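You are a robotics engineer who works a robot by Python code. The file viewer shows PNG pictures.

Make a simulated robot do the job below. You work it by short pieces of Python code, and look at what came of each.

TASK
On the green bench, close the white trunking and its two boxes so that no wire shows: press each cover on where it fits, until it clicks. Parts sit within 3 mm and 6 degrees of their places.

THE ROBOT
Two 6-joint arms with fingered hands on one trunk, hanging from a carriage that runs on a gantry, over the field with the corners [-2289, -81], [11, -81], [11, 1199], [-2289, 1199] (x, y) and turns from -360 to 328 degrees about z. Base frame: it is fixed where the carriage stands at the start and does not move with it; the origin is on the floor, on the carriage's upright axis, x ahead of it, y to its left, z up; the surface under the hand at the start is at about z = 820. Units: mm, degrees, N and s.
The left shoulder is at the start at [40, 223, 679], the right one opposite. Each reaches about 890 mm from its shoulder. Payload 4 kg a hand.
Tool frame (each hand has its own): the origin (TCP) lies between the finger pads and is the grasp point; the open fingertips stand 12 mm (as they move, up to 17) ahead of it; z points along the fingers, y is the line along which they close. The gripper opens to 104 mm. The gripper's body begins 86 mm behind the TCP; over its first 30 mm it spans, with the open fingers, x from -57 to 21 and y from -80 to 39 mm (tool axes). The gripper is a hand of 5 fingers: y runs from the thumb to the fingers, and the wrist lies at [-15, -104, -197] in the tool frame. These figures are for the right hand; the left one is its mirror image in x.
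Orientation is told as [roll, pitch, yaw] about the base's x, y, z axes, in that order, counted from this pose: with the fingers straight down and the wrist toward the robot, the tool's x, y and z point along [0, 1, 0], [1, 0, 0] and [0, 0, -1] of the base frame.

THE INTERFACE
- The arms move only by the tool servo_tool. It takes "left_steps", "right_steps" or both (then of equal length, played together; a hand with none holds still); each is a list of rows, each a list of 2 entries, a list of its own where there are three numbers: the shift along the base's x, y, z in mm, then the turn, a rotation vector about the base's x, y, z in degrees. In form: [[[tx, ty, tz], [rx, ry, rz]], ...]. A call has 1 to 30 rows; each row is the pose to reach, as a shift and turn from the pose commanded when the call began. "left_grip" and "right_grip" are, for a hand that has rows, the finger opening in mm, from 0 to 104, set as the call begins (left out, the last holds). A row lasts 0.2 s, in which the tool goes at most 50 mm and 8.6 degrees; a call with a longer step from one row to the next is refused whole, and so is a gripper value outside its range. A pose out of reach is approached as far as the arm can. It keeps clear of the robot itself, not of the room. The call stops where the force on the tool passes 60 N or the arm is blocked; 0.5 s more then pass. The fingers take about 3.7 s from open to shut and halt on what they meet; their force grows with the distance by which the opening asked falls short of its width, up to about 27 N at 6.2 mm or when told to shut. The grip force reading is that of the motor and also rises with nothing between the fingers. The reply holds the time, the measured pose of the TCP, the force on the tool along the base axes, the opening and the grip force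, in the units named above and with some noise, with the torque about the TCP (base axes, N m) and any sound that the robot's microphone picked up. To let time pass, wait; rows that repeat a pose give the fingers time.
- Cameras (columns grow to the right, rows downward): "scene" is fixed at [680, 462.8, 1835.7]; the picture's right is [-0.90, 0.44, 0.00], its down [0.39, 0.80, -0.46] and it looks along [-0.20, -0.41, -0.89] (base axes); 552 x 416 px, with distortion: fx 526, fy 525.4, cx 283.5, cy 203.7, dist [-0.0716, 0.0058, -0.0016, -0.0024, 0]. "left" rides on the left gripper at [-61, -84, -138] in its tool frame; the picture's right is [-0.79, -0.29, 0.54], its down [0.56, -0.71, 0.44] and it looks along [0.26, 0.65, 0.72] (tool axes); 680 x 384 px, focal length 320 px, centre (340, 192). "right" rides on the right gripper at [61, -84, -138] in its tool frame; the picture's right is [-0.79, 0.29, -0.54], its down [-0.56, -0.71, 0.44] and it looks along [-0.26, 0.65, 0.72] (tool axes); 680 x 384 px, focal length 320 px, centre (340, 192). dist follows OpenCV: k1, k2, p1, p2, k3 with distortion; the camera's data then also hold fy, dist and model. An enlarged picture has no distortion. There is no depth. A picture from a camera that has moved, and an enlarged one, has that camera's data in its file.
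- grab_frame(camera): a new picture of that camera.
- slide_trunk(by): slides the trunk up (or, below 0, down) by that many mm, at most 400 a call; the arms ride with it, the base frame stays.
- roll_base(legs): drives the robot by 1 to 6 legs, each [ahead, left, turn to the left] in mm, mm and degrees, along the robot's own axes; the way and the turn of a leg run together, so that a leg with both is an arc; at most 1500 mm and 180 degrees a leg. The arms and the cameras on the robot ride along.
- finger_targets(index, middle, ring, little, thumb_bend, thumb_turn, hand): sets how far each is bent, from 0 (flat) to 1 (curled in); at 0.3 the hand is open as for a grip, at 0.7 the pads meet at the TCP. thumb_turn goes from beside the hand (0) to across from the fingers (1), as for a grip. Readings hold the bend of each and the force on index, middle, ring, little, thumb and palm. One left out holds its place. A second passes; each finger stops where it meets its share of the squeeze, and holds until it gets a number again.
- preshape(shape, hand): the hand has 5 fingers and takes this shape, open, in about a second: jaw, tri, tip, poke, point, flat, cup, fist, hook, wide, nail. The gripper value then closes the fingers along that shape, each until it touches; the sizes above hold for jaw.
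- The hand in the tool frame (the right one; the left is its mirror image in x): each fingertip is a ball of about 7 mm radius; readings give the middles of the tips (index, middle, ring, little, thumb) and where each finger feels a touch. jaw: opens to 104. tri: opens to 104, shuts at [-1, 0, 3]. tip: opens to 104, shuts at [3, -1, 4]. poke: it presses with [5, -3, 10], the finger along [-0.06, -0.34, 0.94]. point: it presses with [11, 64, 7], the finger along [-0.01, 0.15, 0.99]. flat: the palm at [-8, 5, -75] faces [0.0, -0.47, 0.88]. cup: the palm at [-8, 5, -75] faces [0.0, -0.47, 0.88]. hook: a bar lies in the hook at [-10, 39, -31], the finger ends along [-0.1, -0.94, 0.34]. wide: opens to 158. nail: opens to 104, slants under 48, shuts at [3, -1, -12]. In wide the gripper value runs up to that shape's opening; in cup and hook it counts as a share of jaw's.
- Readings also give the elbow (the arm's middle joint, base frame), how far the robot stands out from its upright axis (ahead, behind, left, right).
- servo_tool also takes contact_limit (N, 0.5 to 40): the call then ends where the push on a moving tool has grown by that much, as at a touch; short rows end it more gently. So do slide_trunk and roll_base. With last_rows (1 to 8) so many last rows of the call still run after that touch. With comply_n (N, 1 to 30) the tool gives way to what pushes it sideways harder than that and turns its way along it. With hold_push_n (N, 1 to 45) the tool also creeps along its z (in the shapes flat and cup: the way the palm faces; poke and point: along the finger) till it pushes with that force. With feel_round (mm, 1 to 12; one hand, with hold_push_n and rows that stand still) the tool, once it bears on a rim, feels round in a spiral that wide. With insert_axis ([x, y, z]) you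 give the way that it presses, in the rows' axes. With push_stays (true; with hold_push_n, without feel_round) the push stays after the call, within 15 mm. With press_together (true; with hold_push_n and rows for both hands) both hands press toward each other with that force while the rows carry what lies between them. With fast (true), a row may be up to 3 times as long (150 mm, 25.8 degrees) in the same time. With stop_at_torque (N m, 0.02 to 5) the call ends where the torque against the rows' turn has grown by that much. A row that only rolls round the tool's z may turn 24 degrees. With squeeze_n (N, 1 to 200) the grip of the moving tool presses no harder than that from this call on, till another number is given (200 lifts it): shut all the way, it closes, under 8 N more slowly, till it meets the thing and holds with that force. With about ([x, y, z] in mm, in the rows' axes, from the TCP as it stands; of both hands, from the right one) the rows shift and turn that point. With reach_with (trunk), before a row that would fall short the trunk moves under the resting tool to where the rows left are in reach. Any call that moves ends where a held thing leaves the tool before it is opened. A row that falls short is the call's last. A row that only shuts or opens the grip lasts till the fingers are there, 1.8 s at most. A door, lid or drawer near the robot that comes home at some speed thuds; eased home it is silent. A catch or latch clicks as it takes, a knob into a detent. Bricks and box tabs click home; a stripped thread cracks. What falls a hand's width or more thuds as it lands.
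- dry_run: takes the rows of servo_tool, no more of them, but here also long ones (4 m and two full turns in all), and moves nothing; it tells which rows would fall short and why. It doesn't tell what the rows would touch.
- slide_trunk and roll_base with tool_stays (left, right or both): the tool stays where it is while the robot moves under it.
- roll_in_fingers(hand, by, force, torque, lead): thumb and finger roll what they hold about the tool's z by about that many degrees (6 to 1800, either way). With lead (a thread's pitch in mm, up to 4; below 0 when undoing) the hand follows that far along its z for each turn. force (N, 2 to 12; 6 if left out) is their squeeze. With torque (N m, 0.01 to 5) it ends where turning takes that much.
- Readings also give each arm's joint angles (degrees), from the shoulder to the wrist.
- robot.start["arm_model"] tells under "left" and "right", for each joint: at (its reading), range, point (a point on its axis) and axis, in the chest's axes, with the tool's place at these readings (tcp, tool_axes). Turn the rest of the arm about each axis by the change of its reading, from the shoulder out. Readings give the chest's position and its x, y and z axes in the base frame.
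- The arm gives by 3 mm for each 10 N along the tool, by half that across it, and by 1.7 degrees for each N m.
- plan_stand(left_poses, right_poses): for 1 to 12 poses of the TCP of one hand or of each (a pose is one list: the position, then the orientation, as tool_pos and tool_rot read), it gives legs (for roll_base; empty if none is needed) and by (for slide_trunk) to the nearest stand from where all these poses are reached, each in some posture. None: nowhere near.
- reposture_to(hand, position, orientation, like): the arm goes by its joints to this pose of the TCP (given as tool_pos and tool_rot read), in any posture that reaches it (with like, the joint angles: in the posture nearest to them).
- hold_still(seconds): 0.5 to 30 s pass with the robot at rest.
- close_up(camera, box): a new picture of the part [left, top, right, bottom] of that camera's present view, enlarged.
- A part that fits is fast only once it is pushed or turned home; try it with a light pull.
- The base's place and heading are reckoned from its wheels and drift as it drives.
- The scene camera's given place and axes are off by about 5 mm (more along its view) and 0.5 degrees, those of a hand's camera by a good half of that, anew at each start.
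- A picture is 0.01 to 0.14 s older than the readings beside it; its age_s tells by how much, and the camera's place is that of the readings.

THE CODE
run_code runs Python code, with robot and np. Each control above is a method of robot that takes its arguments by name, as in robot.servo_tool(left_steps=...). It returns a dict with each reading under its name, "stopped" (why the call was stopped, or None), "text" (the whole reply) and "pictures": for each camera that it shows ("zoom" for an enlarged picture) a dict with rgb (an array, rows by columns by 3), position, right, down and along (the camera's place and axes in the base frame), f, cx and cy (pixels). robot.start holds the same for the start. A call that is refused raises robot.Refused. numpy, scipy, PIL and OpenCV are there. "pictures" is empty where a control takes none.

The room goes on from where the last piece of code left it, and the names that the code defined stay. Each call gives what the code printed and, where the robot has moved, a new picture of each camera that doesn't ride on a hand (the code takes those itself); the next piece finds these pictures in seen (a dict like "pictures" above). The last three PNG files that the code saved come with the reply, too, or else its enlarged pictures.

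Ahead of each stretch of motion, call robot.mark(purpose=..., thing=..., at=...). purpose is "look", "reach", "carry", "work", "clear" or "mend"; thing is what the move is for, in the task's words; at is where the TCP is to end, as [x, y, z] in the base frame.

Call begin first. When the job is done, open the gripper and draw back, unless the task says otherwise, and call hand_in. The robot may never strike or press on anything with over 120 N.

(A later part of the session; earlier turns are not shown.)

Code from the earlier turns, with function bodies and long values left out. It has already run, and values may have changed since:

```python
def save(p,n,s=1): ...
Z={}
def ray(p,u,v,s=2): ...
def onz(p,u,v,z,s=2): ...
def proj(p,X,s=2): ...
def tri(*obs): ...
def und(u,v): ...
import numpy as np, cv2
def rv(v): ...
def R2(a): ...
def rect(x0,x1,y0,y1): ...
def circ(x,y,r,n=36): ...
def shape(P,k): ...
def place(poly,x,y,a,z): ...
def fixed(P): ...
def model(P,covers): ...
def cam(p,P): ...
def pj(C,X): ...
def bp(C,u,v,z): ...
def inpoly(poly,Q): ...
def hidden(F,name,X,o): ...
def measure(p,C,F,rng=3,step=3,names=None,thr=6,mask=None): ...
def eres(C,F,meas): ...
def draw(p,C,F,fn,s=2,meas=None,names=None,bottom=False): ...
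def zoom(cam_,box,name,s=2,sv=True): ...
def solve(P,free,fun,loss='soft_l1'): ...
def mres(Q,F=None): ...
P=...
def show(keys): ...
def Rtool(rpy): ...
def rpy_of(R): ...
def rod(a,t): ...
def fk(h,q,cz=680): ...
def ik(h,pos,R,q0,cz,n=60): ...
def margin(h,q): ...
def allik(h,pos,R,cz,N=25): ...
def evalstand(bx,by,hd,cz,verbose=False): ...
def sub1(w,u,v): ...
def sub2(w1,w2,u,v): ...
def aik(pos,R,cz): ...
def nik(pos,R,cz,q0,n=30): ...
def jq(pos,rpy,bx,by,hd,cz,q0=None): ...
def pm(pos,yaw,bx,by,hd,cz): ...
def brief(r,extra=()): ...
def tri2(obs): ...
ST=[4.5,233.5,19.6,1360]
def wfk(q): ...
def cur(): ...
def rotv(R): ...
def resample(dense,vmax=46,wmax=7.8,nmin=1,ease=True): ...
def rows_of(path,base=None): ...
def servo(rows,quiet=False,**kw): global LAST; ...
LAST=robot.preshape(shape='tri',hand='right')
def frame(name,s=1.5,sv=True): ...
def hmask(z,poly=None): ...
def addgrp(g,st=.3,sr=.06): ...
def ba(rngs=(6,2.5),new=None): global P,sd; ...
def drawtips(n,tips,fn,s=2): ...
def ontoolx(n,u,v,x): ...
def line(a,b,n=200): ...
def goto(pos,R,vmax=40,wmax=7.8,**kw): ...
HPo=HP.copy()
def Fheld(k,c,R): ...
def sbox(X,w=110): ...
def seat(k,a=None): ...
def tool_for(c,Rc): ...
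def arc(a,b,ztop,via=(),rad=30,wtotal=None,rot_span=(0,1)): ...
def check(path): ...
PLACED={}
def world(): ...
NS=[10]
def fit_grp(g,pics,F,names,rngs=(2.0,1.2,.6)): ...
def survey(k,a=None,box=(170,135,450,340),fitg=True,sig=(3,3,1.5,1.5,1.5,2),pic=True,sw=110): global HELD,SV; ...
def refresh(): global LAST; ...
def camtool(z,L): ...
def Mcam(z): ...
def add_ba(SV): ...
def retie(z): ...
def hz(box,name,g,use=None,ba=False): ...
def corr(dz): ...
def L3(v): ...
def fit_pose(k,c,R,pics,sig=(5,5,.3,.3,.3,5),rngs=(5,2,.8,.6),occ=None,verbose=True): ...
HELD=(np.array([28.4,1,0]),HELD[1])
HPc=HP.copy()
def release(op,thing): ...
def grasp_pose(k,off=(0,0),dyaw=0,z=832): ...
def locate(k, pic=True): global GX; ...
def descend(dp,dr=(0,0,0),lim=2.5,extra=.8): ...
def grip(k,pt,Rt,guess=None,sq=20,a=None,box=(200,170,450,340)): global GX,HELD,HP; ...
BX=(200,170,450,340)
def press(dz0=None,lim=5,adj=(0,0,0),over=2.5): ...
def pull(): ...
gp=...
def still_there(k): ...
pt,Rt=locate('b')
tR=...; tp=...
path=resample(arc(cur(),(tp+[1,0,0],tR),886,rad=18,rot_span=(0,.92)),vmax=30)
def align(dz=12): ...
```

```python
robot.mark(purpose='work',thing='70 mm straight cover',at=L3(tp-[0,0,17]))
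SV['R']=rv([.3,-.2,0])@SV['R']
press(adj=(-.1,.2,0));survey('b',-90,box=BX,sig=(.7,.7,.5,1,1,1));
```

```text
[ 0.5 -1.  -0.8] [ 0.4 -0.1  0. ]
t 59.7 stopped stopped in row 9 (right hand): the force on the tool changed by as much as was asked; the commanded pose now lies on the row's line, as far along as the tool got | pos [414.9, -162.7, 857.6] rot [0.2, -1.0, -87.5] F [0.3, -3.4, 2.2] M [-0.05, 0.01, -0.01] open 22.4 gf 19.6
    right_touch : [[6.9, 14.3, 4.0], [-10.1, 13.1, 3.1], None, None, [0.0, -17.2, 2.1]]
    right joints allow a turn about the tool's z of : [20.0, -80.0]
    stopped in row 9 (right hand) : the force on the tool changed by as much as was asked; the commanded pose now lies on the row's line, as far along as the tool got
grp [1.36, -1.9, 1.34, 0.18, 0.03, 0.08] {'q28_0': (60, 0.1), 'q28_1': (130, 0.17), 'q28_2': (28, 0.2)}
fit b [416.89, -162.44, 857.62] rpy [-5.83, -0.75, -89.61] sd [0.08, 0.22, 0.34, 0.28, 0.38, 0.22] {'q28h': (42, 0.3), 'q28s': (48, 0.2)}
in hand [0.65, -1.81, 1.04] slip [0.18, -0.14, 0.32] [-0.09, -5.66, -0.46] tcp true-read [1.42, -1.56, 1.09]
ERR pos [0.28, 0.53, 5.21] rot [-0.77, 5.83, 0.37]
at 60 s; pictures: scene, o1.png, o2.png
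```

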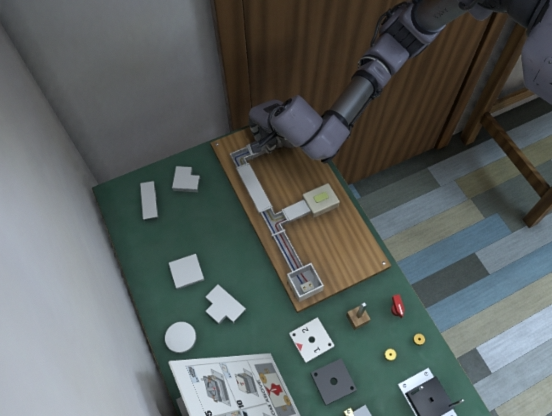

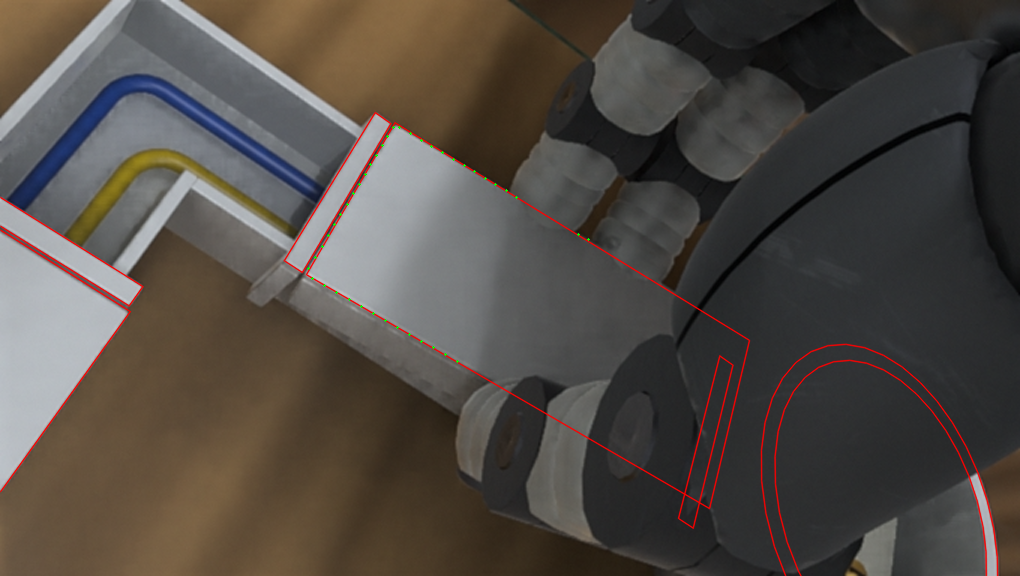

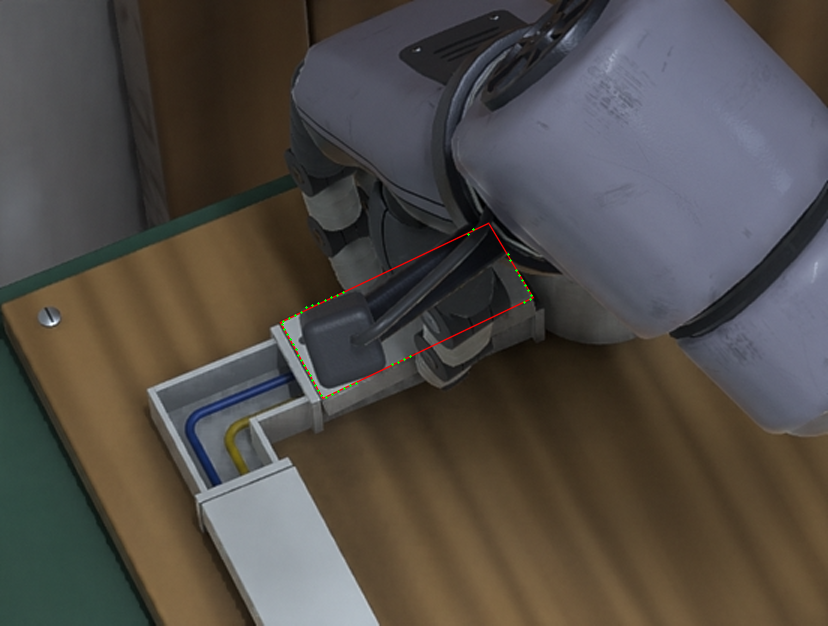

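```python
survey('b',-90,box=BX,sig=(.7,.7,.5,3,3,2));F=world();F.update(Fheld('b',SV['c'],SV['R']))
V=F['b'][0];print(V,V-SV['R'][:,2]*10.1,F['b6'][0],F['b5'][0],sep='\n')
F['bb']=(V-SV['R'][:,2]*10.1,0,1,[])
def gam(z,g=.6):
    z2=dict(z);z2['rgb']=(255*(z['rgb']/255.)**g).astype(np.uint8);return z2
z=zoom('scene',sbox([388,-150,853],24),'sz',sv=False);draw(gam(z),cam(z,P),F,'o2.png',names=['b','bb','b6']);save(gam(z),'o3.png',2)
```

```text
grp [1.36, -1.9, 1.34, 0.18, 0.03, 0.08] {'q29_0': (60, 0.1), 'q29_1': (130, 0.18), 'q29_2': (28, 0.19)}
fit b [416.83, -162.64, 857.56] rpy [-7.52, -1.11, -90.11] sd [0.07, 0.21, 0.34, 0.27, 0.4, 0.21] {'q29h': (43, 0.1), 'q29s': (45, 0.23)}
in hand [0.59, -1.61, 1.11] slip [-0.06, 0.2, 0.06] [-0.29, -1.72, 0.51] tcp true-read [1.42, -1.56, 1.09]
ERR pos [0.23, 0.32, 5.15] rot [-1.1, 7.53, -0.17]
[[ 382.2 -147.5  861.9]
 [ 382.1 -177.5  862.4]
 [ 451.5 -177.8  853.3]
 [ 451.6 -147.8  852.7]]
[[ 380.8 -147.7  851.8]
 [ 380.8 -177.7  852.4]
 [ 450.2 -178.   843.3]
 [ 450.2 -148.   842.7]]
[[ 378.1 -178.   852.4]
 [ 381.2 -178.   852.4]
 [ 381.2 -147.9  852.4]
 [ 378.1 -147.9  852.4]]
[[ 452.  -178.   852.4]
 [ 455.1 -178.   852.4]
 [ 455.1 -147.9  852.4]
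 [ 452.  -147.9  852.4]]
at 60 s; pictures: o1.png, o2.png, o3.png
```

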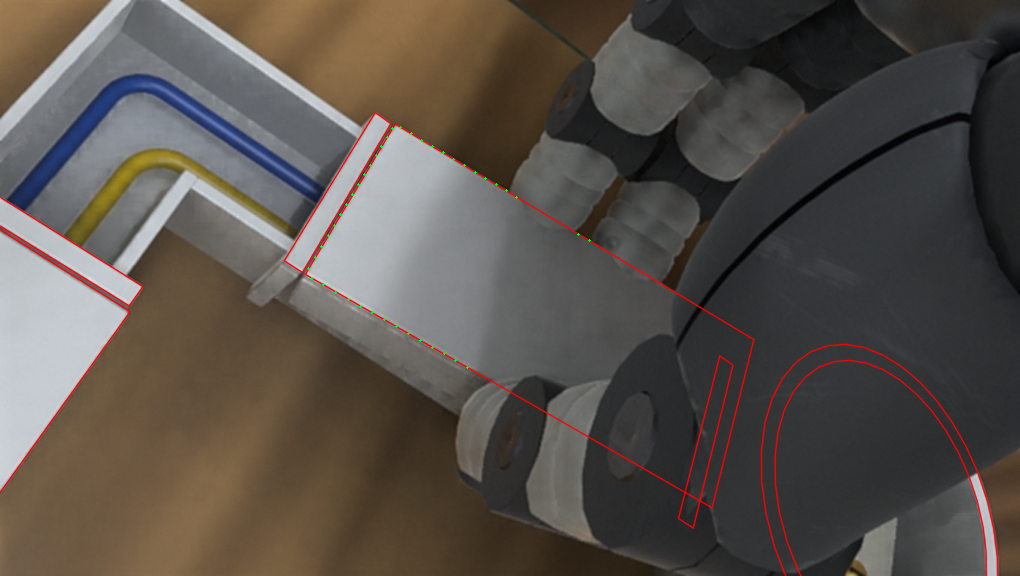

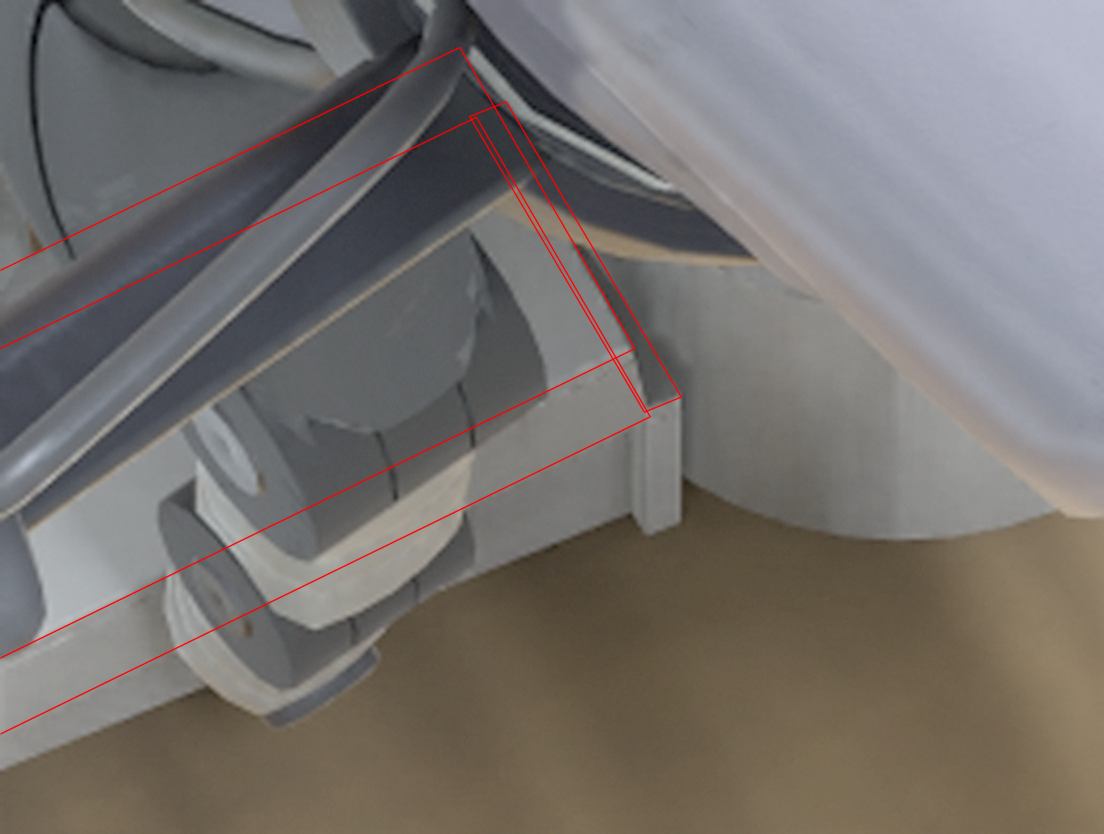

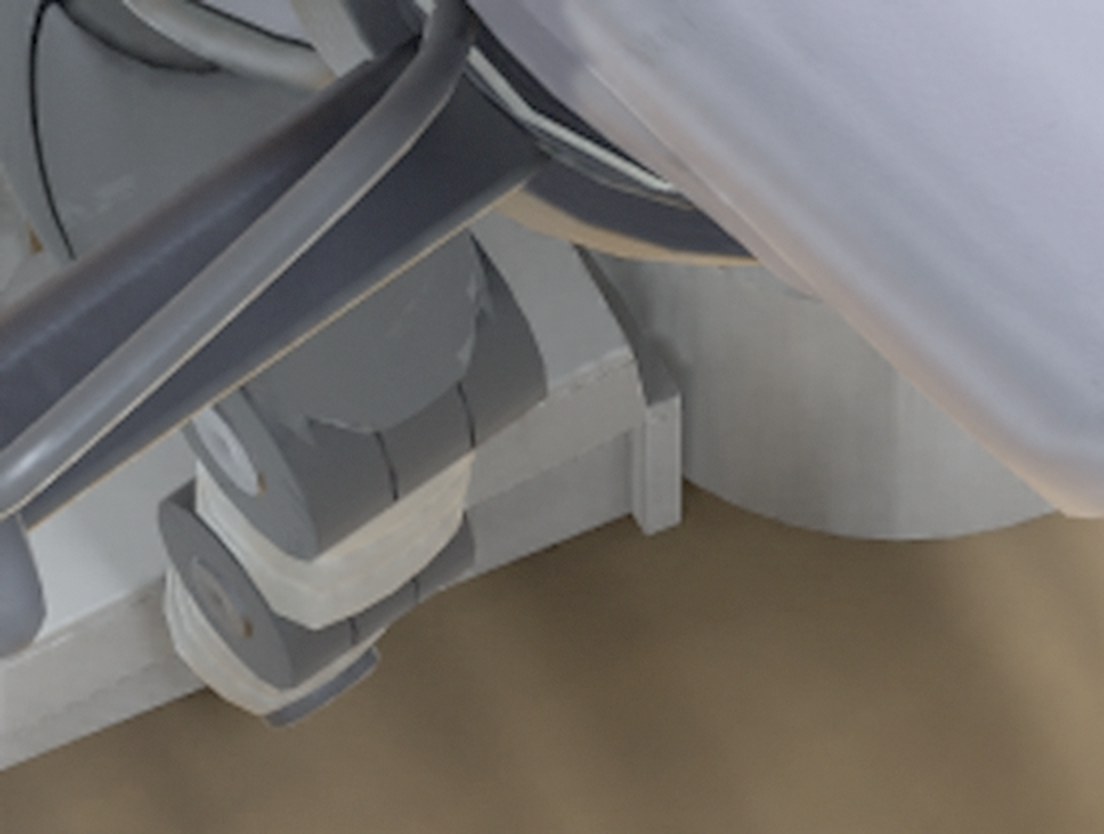

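```python
rows=[[[.8,-.5,.2],[0,0,0]],[[1.5,-.8,0],[0,0,0]]]+[[[x,-.8,-d],[0,0,0]] for x,d in ((1.5,1),(1.4,2.5),(1.1,4),(1,5.5),(1,7),(1,8))]
servo(rows,contact_limit=6)
HELD=(HELD[0],cur()[1].T@seat('b',-90)[1]) if 'heard' in LAST else HELD
survey('b',-90,box=BX,sig=(.7,.7,.5,3,3,2));
```

```text
t 62.1 stopped stopped in row 8 (right hand): the force on the tool changed by as much as was asked; the commanded pose now lies on the row's line, as far along as the tool got | pos [415.9, -163.9, 853.2] rot [0.2, -0.8, -87.5] F [-0.4, -2.8, 0.5] M [0.04, 0.0, -0.01] open 21.9 gf 19.7
    right_touch : [[6.6, 12.8, 4.0], [-9.9, 13.4, 3.9], None, None, [-0.1, -16.8, 2.9]]
    right joints allow a turn about the tool's z of : [20.0, -90.0]
    heard : snap
    stopped in row 8 (right hand) : the force on the tool changed by as much as was asked; the commanded pose now lies on the row's line, as far along as the tool got
grp [0.27, -1.14, -0.2, 0.12, -0.06, 0.06] {'q30_0': (58, 0.13), 'q30_1': (125, 0.19), 'q30_2': (28, 0.15)}
fit b [416.92, -163.42, 851.69] rpy [-0.08, -0.54, -89.99] sd [0.7, 0.27, 0.42, 0.35, 1.18, 0.78] {'q30h': (26, 0.07), 'q30s': (17, 0.04)}
in hand [0.58, -1.39, 1.05] slip [-0.01, 0.22, -0.05] [-0.64, -0.17, 0.02] tcp true-read [0.5, -0.92, -0.44]
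ERR pos [0.32, -0.46, -0.72] rot [-0.54, 0.08, 0.03]
at 62 s; pictures: scene, o1.png, o2.png
```

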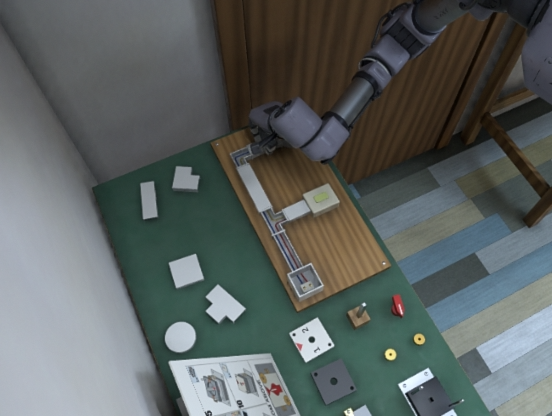

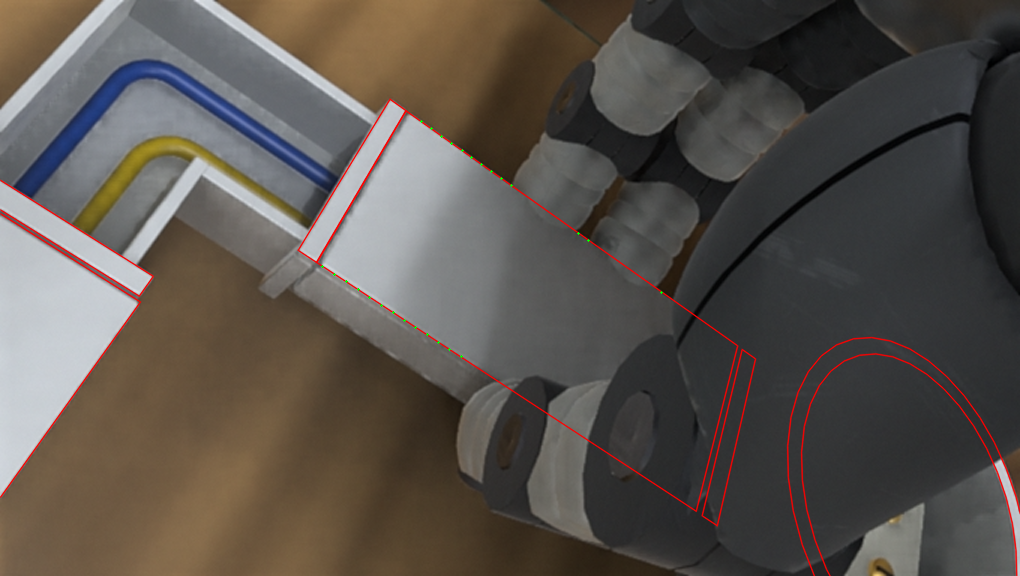

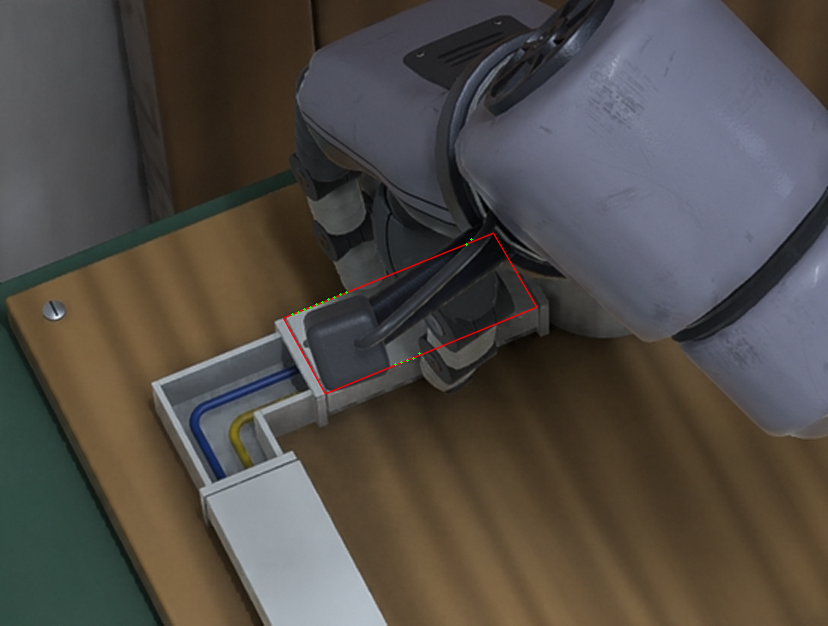

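```python
ok=pull()
if ok:
    PLACED['b']=seat('b');release(42,'70 mm straight cover');HP=HPo
    gp,gR=grasp_pose('c',(0,0))
    robot.mark(purpose='reach',thing='91 mm straight cover',at=L3(gp))
    path=resample(arc(cur(),(gp+[0,0,18],gR),884,rad=18),vmax=32);check(path)
    servo(rows_of(path));pt,Rt=locate('c');print(gp-pt);print(still_there('c'))
```

```text
t 63.3 stopped stopped in row 3 (right hand): the force on the tool changed by as much as was asked; the commanded pose now lies on the row's line, as far along as the tool got | pos [415.9, -163.7, 853.3] rot [0.2, -0.8, -87.5] F [-0.6, -3.6, -0.2] M [0.02, -0.04, 0.0] open 21.8 gf 20.0
    right_touch : [[6.9, 13.8, 4.0], [-9.6, 13.0, 3.9], None, None, [-0.9, -16.6, 2.9]]
    right joints allow a turn about the tool's z of : [20.0, -90.0]
    stopped in row 3 (right hand) : the force on the tool changed by as much as was asked; the commanded pose now lies on the row's line, as far along as the tool got
t 65.0 stopped None | pos [416.0, -162.1, 852.7] rot [0.2, -0.8, -87.4] F [-0.1, 0.3, -0.4] M [-0.02, -0.01, 0.01] open 41.4 gf 0.1
    left_mean force : [0.04, -0.2, 0.21]
    right_mean force : [-0.65, -1.4, 0.12]
    right joints allow a turn about the tool's z of : [20.0, -90.0]
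rows 12 margin (np.float64(11.247669429527605), 5) ymin -163 qend [ 16.2  32.3   0.   63.7  14.8 -49.7  27.6] | every row is in reach
t 67.9 stopped None | pos [701.2, -158.9, 852.3] rot [0.1, 0.3, -15.0] F [-0.5, 0.7, 0.1] M [-0.02, 0.02, -0.02] open 41.4 gf 0.1
    right joints allow a turn about the tool's z of : [70.0, -50.0]
grp [-0.05, 0.05, -0.98, 0.07, 0.12, 0.03] {'q31_1': (42, 0.05), 'q31_2': (16, 0.03)}
true tcp [ 700.9 -158.7  851.1] true-read [-0.3  0.2 -1.2]
[ -1.2   2.2 -19.1]
fit c [699.76, -156.43, 831.09] rpy [-0.07, -0.05, -15.02] sd [0.03, 0.04, 0.08, 0.08, 0.09, 0.05] {'q31h': (73, 0.08), 'q31s': (110, 0.08)}
True
at 68 s; pictures: scene, o1.png, o2.png
```

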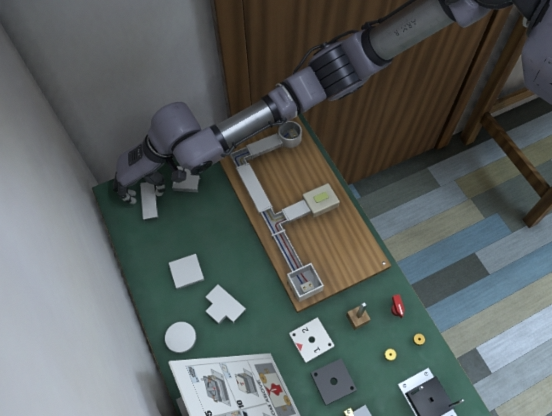

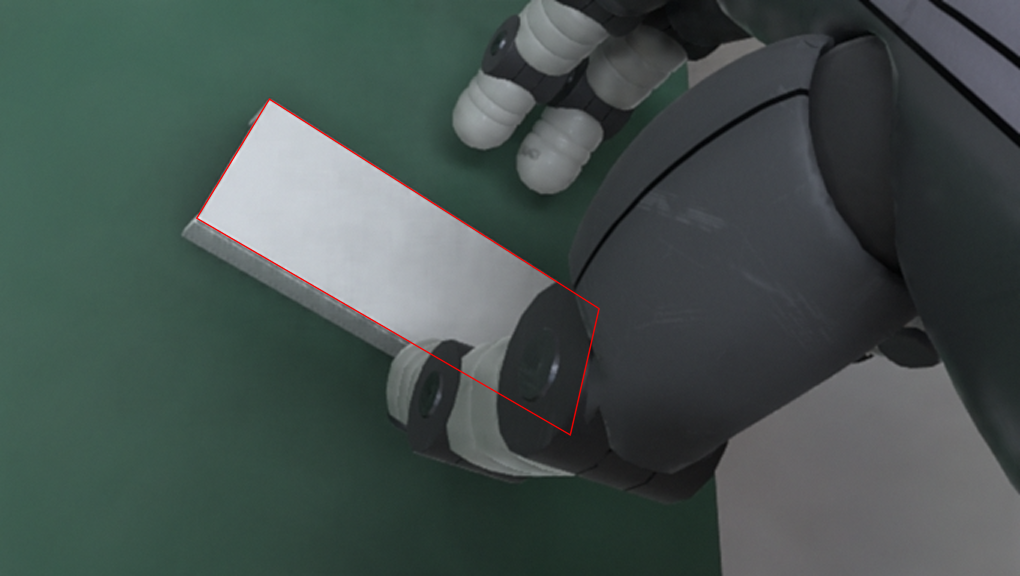

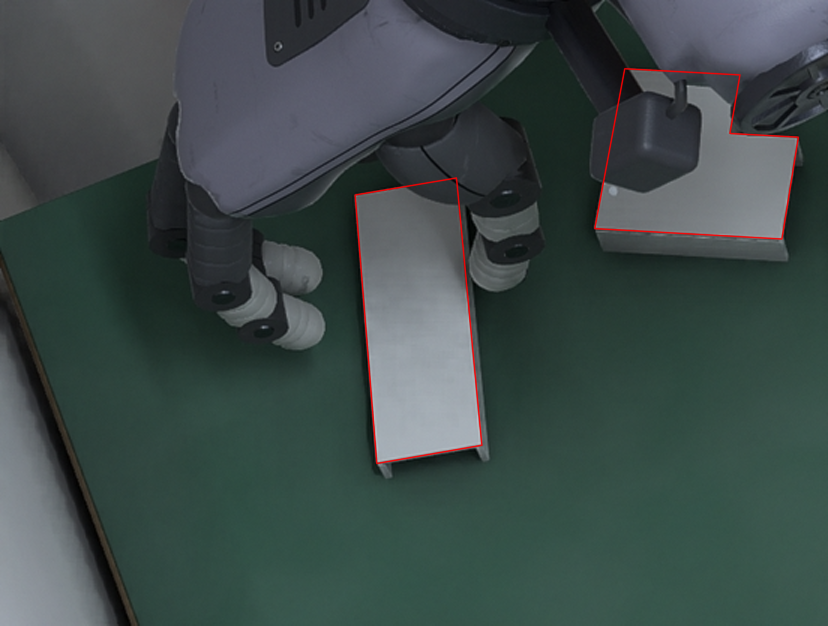

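```python
descend((gp-pt)*[.8,.8,1],extra=.5);pt,Rt=locate('c')
if still_there('c') and pt[2]<833:
    HP=HPc;grip('c',pt,Rt,guess=-.5)
    cs,Rs=seat('c');tp,tR=tool_for(cs+[0,-4,17],Rs);print(cs,tp,rpy_of(tR))
    path=resample(arc(cur(),(tp,tR),886,rad=22,rot_span=(0,.92)),vmax=36);check(path);print(np.array([np.r_[p,rpy_of(R)[2]] for p,R in path]))
```

```text
t 70.2 stopped stopped in row 7 (right hand): the force on the tool changed by as much as was asked; the commanded pose now lies on the row's line, as far along as the tool got | pos [697.8, -154.3, 831.7] rot [0.1, 0.3, -15.1] F [-0.6, 0.5, 0.4] M [-0.01, -0.02, 0.01] open 41.3 gf 0.0
    right_touch : [[12.0, 28.6, 12.2], [-9.4, 26.3, 12.2], None, None, None]
    right joints allow a turn about the tool's z of : [70.0, -50.0]
    stopped in row 7 (right hand) : the force on the tool changed by as much as was asked; the commanded pose now lies on the row's line, as far along as the tool got
grp [0.66, -0.31, 0.26, -0.02, -0.07, 0.07] {'q32_1': (34, 0.03), 'q32_2': (18, 0.03)}
true tcp [ 698.7 -154.6  832.1] true-read [ 0.9 -0.3  0.4]
fit c [699.77, -156.42, 831.08] rpy [-0.04, -0.05, -15.02] sd [0.03, 0.04, 0.08, 0.09, 0.08, 0.06] {'q32h': (63, 0.09), 'q32s': (92, 0.07)}
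t 71.7 stopped None | pos [697.8, -154.4, 831.6] rot [0.1, 0.3, -15.1] F [0.0, -0.3, 0.9] M [-0.02, -0.04, 0.0] open 23.1 gf 20.0
    left_mean force : [-0.11, -0.02, 0.16]
    right_mean force : [-0.1, -0.03, 0.71]
    right_touch : [[7.0, 14.9, 3.7], [-9.8, 13.9, 4.2], None, None, [-1.0, -14.7, 3.1]]
    right joints allow a turn about the tool's z of : [70.0, -50.0]
[9.9, 8.7, 0.0, 0.0, 18.2, 0.1]
grp [0.0, 0.0, 0.0, 0.0, 0.0, 0.0] {}
fit c [698.66, -156.51, 827.84] rpy [1.22, -0.87, -15.32] sd [0.05, 0.05, 0.14, 0.23, 0.2, 0.09] {'q33h': (47, 0.22), 'q33s': (83, 0.29)}
in hand [-1.82, 1.4, 3.75] slip [-0.28, 1.9, 2.93] [-0.95, 1.2, -1.29] tcp true-read [0.0, 0.0, 0.0]
ERR pos [214.51, -252.39, -24.58] rot [1.1, -1.03, -15.29]
[484.2  95.9 852.4] [482.8  93.8 873.2] [-1.1  1.2  0.2]
rows 12 margin (np.float64(19.48597715030067), 1) ymin -142 qend [-11.3  -3.5   0.  114.8 -15.5 -69.7  18.3] | every row is in reach
[[ 697.8 -154.4  848.9  -15.1]
 [ 693.4 -149.3  881.7  -14.8]
 [ 670.9 -123.4  886.   -13. ]
 [ 648.5  -97.5  886.   -11.3]
 [ 625.5  -70.9  886.    -9.5]
 [ 603.1  -45.1  886.    -7.8]
 [ 580.   -18.5  886.    -6. ]
 [ 557.6    7.4  886.    -4.3]
 [ 534.6   34.   886.    -2.5]
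 [ 512.2   59.9  886.    -0.8]
 [ 489.4   86.1  884.9    0.2]
 [ 482.8   93.8  873.2    0.2]]
at 72 s; pictures: scene, o1.png, o2.png
```

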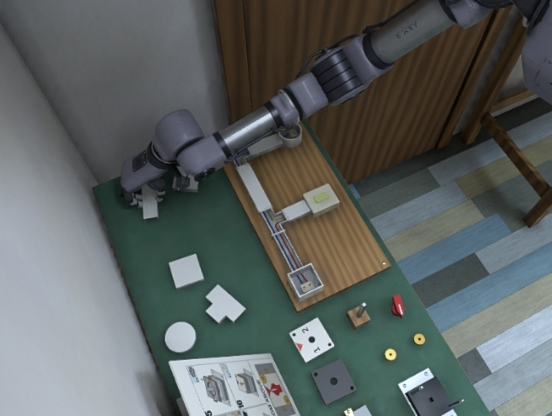

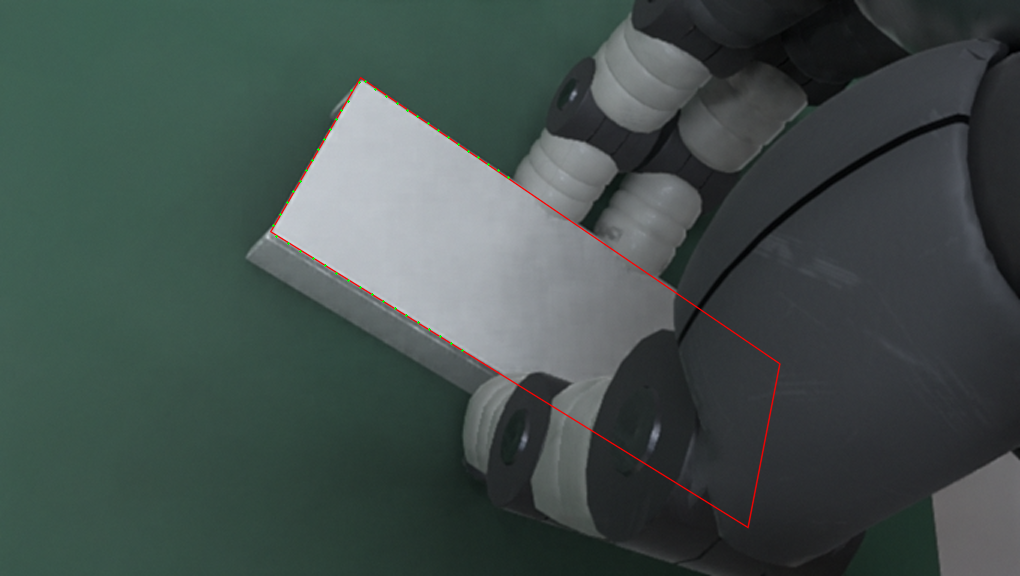

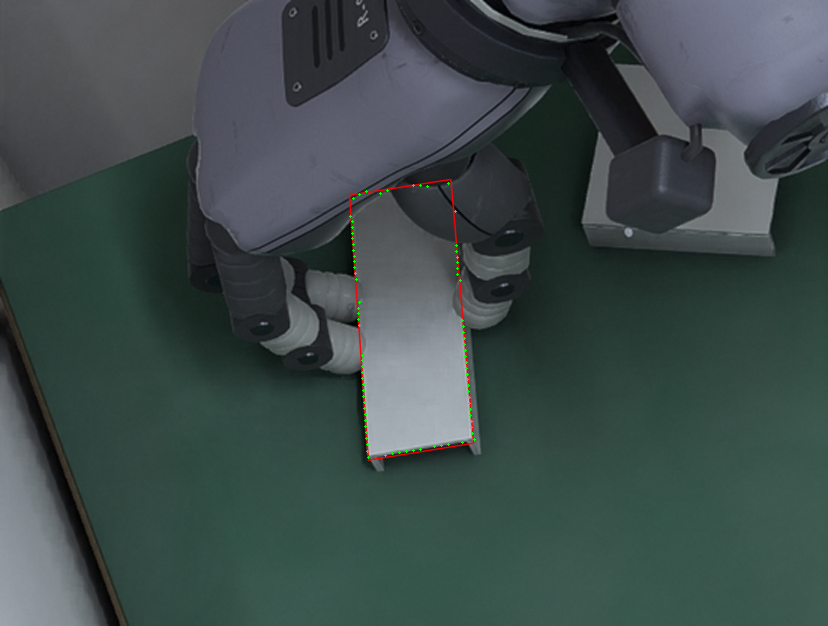

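```python
Z['q33h']['grp']='q32'
c,Rc,M=fit_pose('c',np.array([698.4,-156,831.3]),rv([0,0,-15.5]),['q33h','q33s'],sig=(2,2,.5,.5,1.5,3),rngs=(2,1,.6))
HELD=(Rt.T@(c-pt),Rt.T@Rc);print(HELD[0])
tp,tR=tool_for(cs+[0,-4,17],Rs);print(tp,rpy_of(tR))
path=resample(arc(cur(),(tp,tR),886,rad=22,rot_span=(0,.92)),vmax=36)
robot.mark(purpose='carry',thing='91 mm straight cover',at=L3(tp-[0,-4,17]))
servo(rows_of(path));GX=np.zeros(6)
survey('c',box=BX,sig=(1,1,1,1,1,1.5));
```

```text
fit c [698.11, -156.14, 831.21] rpy [-0.2, 0.51, -15.66] sd [0.04, 0.04, 0.14, 0.2, 0.17, 0.08] {'q33h': (46, 0.05), 'q33s': (80, 0.1)}
[-1.7 -0.2  0.9]
[484.3  93.5 870.3] [ 0.3 -0.3  0.6]
t 74.6 stopped None | pos [484.8, 93.8, 871.2] rot [0.3, -0.4, 0.7] F [-0.2, 0.0, -0.2] M [-0.01, 0.01, 0.03] open 22.7 gf 20.5
    right_touch : [[7.4, 15.5, 4.6], [-10.0, 15.3, 4.0], None, None, [-0.7, -15.0, 3.2]]
    right joints allow a turn about the tool's z of : [30.0, -130.0]
grp [0.13, -0.52, 0.25, -0.14, 0.06, 0.03] {'q34_0': (130, 0.18), 'q34_1': (60, 0.09), 'q34_2': (105, 0.1), 'q34_3': (124, 0.18)}
fit c [484.44, 91.46, 871.3] rpy [-0.92, 0.3, 0.37] sd [0.05, 0.04, 0.13, 0.25, 0.17, 0.09] {'q34h': (47, 0.07), 'q34s': (62, 0.19)}
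in hand [-1.53, -0.39, 0.19] slip [0.14, -0.22, -0.66] [0.36, -0.78, -0.28] tcp true-read [0.01, -0.81, 0.3]
ERR pos [0.29, -4.41, 18.89] rot [-0.92, 0.3, 0.39]
at 75 s; pictures: scene, o1.png, o2.png
```

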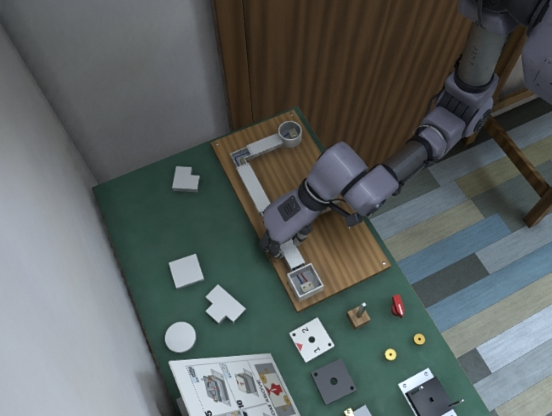

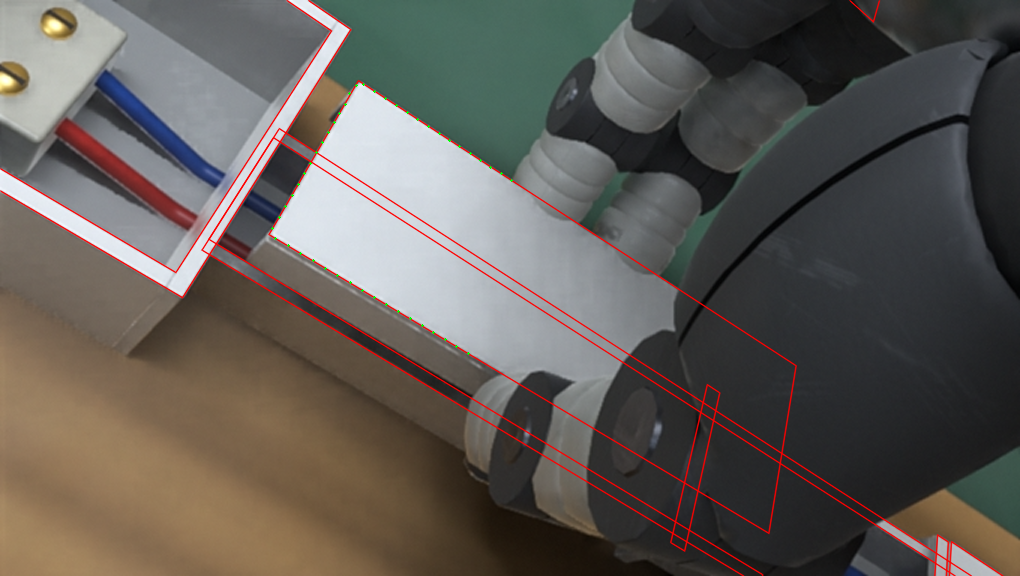

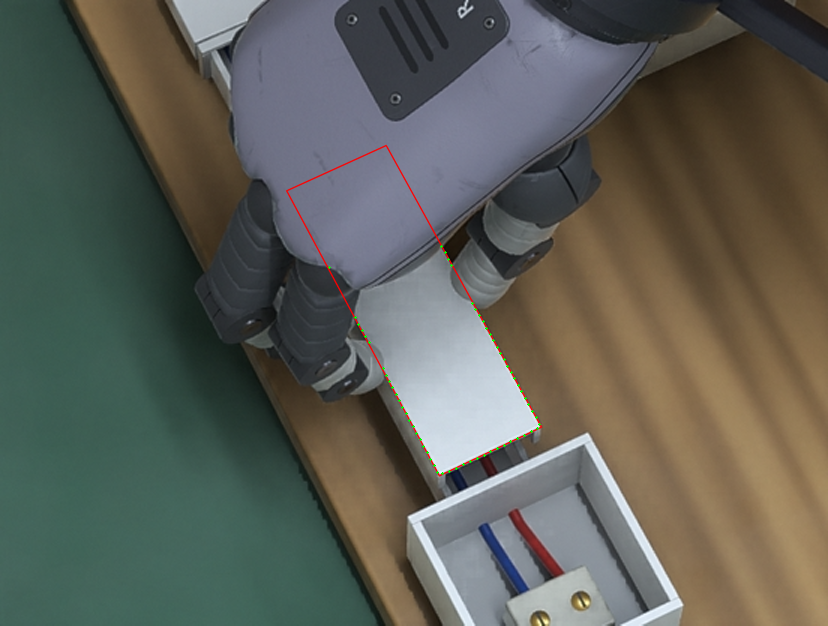

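```python
SV['cs']=SV['cs']+[0,.2,0];align(12.3);survey('c',box=BX,sig=(.5,.5,.4,.6,.6,1));
```

```text
[-0.3  4.6 -6.6] [ 0.9 -0.3 -0.4]
t 75.3 stopped None | pos [484.1, 97.5, 864.4] rot [1.1, -0.7, 0.2] F [0.4, -0.1, -0.6] M [-0.01, 0.0, -0.01] open 22.7 gf 20.2
    right_touch : [[7.1, 15.1, 4.4], [-10.8, 14.7, 4.2], None, None, [-1.5, -14.9, 2.9]]
    right joints allow a turn about the tool's z of : [30.0, -130.0]
grp [0.36, 0.23, -0.33, -0.02, 0.01, 0.0] {'q35_0': (123, 0.17), 'q35_1': (57, 0.15), 'q35_2': (106, 0.1), 'q35_3': (133, 0.22)}
fit c [484.05, 96.15, 863.89] rpy [-0.03, -0.03, -0.15] sd [0.05, 0.5, 0.12, 0.24, 0.17, 0.1] {'q35h': (30, 0.06), 'q35s': (45, 0.14)}
in hand [-1.53, -0.39, 0.16] slip [0.0, -0.01, -0.03] [0.02, -0.02, 0.0] tcp true-read [0.34, 0.17, -0.32]
ERR pos [-0.1, 0.27, 11.48] rot [-0.03, -0.03, -0.12]
at 75 s; pictures: scene, o1.png, o2.png
```

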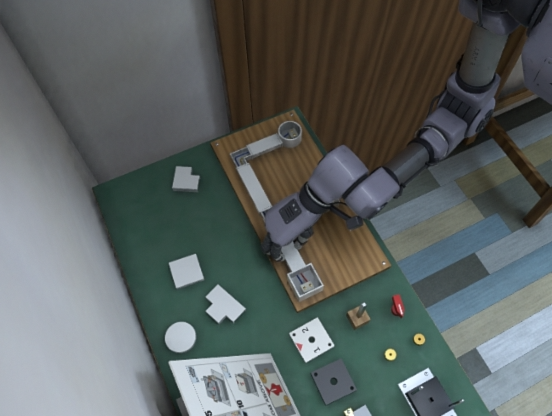

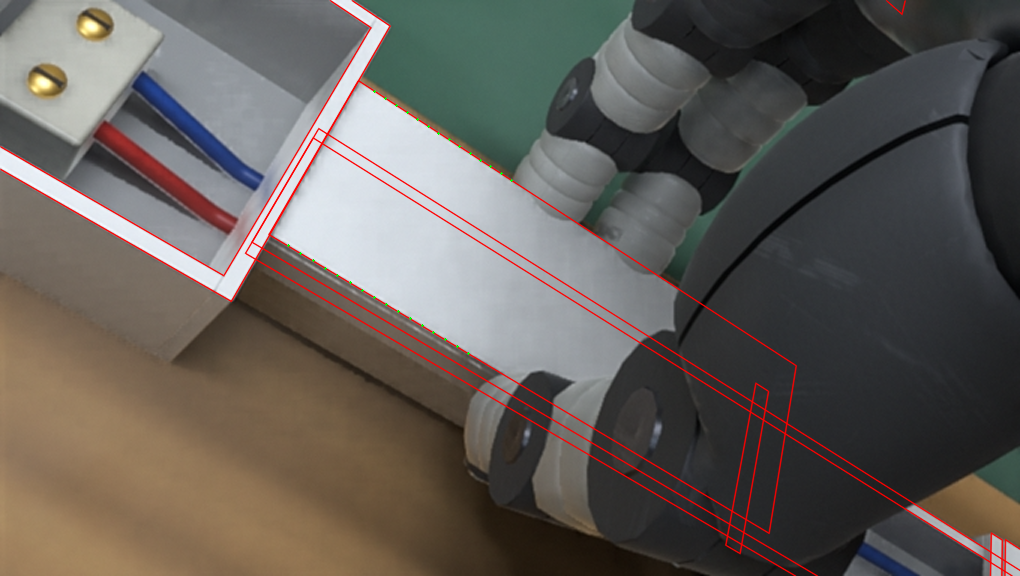

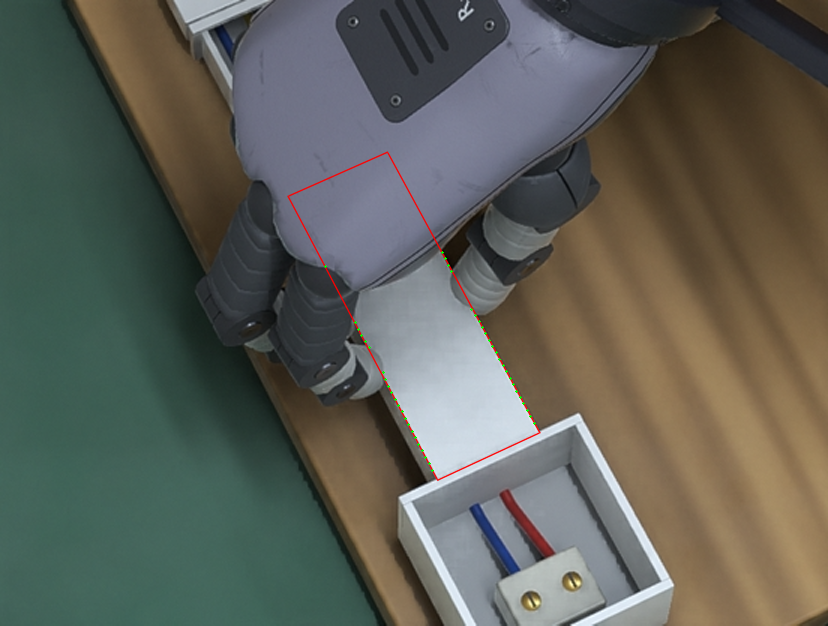

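```python
robot.mark(purpose='work',thing='91 mm straight cover',at=L3(cur()[0]-[0,0,11.5]))
press(adj=(0,.27,0))
if 'heard' in LAST: print('holds',pull())
survey('c',box=BX,sig=(.7,.7,.5,2,2,1));
```

```text
[ 0.1 -0.  -0.8] [0.  0.  0.1]
t 78.0 stopped stopped in row 10 (right hand): the force on the tool changed by as much as was asked; the commanded pose now lies on the row's line, as far along as the tool got | pos [484.0, 97.9, 851.7] rot [1.1, -0.7, 0.2] F [-1.6, -0.7, 1.4] M [-0.02, 0.02, 0.03] open 22.2 gf 20.1
    right_touch : [[7.0, 14.7, 4.0], [-9.9, 14.7, 3.7], None, None, [0.2, -16.4, 2.0]]
    right joints allow a turn about the tool's z of : [30.0, -130.0]
    heard : snap
    stopped in row 10 (right hand) : the force on the tool changed by as much as was asked; the commanded pose now lies on the row's line, as far along as the tool got
t 78.9 stopped stopped in row 2 (right hand): the force on the tool changed by as much as was asked; the commanded pose now lies on the row's line, as far along as the tool got | pos [484.0, 97.8, 851.8] rot [1.1, -0.7, 0.3] F [0.7, 0.2, -0.9] M [-0.02, 0.04, 0.04] open 22.2 gf 20.0
    right_touch : [[7.1, 15.1, 3.7], [-10.5, 14.4, 4.2], None, None, [0.2, -16.6, 2.7]]
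    right joints allow a turn about the tool's z of : [30.0, -130.0]
    stopped in row 2 (right hand) : the force on the tool changed by as much as was asked; the commanded pose now lies on the row's line, as far along as the tool got
holds True
grp [0.65, -0.61, 0.79, -0.01, -0.02, -0.01] {'q36_0': (127, 0.2), 'q36_1': (44, 0.12), 'q36_2': (106, 0.1), 'q36_3': (138, 0.24)}
fit c [484.11, 95.62, 852.44] rpy [-0.05, 0.11, -0.1] sd [0.05, 0.7, 0.14, 0.28, 0.17, 0.11] {'q36h': (30, 0.05), 'q36s': (45, 0.16)}
in hand [-1.53, -0.61, 0.16] slip [0.0, -0.21, -0.0] [0.18, -0.04, 0.05] tcp true-read [0.71, -0.65, 0.84]
ERR pos [-0.05, -0.25, 0.03] rot [-0.05, 0.11, -0.08]
at 79 s; pictures: scene, o1.png, o2.png
```

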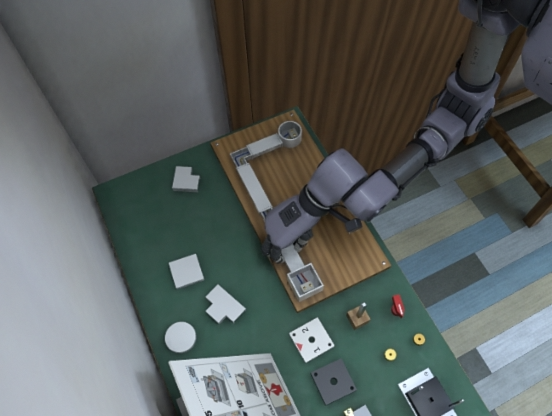

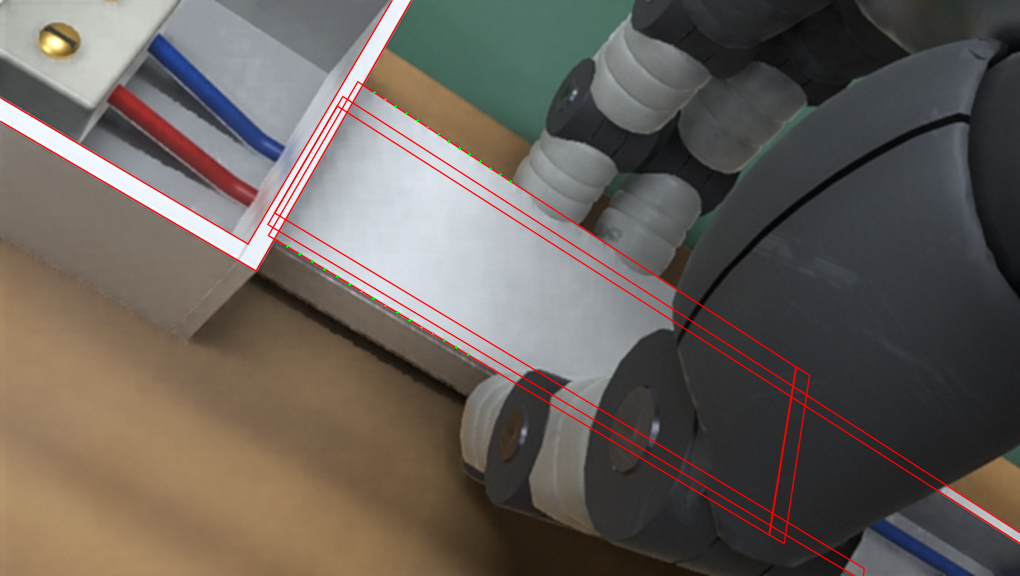

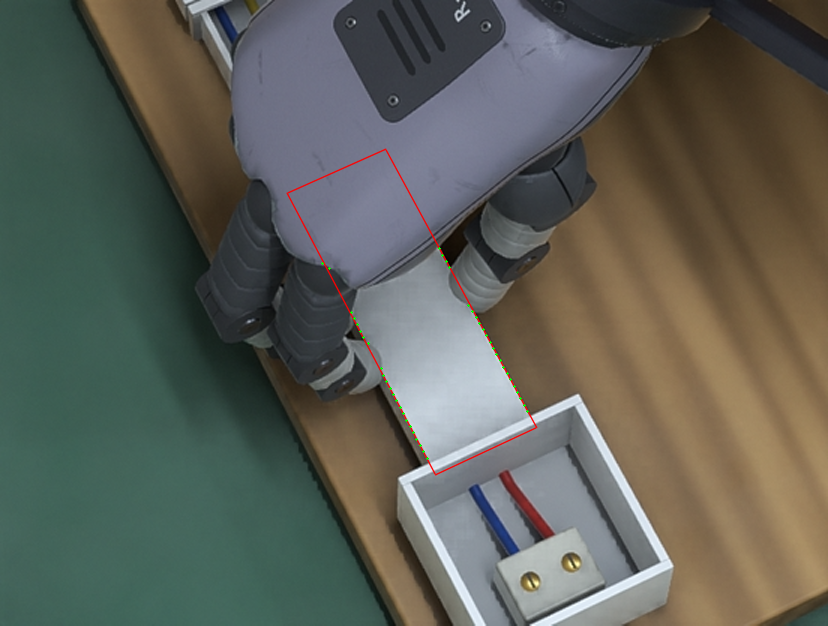

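```python
PLACED['c']=(SV['c'],SV['R']);release(39,'91 mm straight cover')
HPw=np.array([[1360,300],[1150,260],[930,195],[860,220],[735,265],[635,380],[645,430],[690,440],[705,470],[750,470],[735,550],[680,610],[590,620],[575,700],[660,755],[840,750],[880,675],[960,625],[1020,625],[1045,680],[1140,768],[1360,768]])/2
HP=HPw
gp,gR=grasp_pose('S',(0,0))
robot.mark(purpose='reach',thing='square box lid',at=L3(gp))
path=resample(arc(cur(),(gp+[0,0,18],gR),882,rad=18),vmax=32);check(path)
servo(rows_of(path),right_grip=70);print(LAST['right_fingertips']);pt,Rt=locate('S');print(gp-pt);print(still_there('S'))
for y in (0,90):
    for z_ in (868,895): print(y,z_,jq([484,168,z_],[0,0,y],*ST))
```

```text
t 80.4 stopped None | pos [483.9, 97.9, 851.8] rot [1.1, -0.7, 0.2] F [-0.4, -0.7, 1.1] M [0.01, -0.01, -0.02] open 38.5 gf 0.1
    left_mean force : [0.08, -0.18, 0.02]
    right_mean force : [0.14, 0.01, 0.11]
    right joints allow a turn about the tool's z of : [30.0, -130.0]
rows 10 margin (np.float64(19.856996828562497), 1) ymin -1 qend [ 17.4  13.1   0.   74.3  -2.6 -58.   25.7] | every row is in reach
t 82.8 stopped None | pos [688.3, 35.1, 852.7] rot [0.2, 0.1, -5.4] F [0.4, -0.5, -0.9] M [0.0, -0.02, -0.01] open 71.0 gf 0.1
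    right joints allow a turn about the tool's z of : [90.0, -90.0]
[[8.7, 41.6, 2.8], [-9.7, 42.5, 4.3], [-26.4, -6.8, -55.4], [-42.4, -9.5, -61.8], [-1.0, -43.2, 2.9]]
grp [-0.6, -0.44, -1.28, 0.05, 0.1, 0.07] {'q37_0': (47, 0.13), 'q37_1': (84, 0.22), 'q37_2': (18, 0.09)}
true tcp [687.5  34.9 851.2] true-read [-0.8 -0.2 -1.5]
[ -1.7  -2.  -19.2]
fit S [685.96, 32.78, 830.64] rpy [0.08, 0.1, -5.5] sd [0.03, 0.04, 0.08, 0.08, 0.08, 0.06] {'q37h': (65, 0.1), 'q37s': (89, 0.18)}
True
0 868 (array([ -7.8, -17.5,   0. , 108.6, -26.9, -64. ,  15.4]), array([  68.5,  129.4, 1030.7]), array([ 379.5,  153. , 1065.3]))
0 895 (array([ -6.8, -19. ,   0. , 112.7, -27.4, -68.5,  12.6]), array([  71.6,  139.8, 1033.4]), array([ 379.5,  153. , 1092.3]))
90 868 (array([  3.9,  10.3,   0. , 105.6,  44.7, -92.6, -60.8]), array([ 188. ,   -3. , 1024.3]), array([ 499. ,   63.5, 1065.3]))
90 895 (array([  4.6,  11.2,   0. , 109.7,  45.9, -95.9, -57.3]), array([ 193.2,   -7. , 1025.9]), array([ 499. ,   63.5, 1092.3]))
at 83 s; pictures: scene, o1.png, o2.png
```

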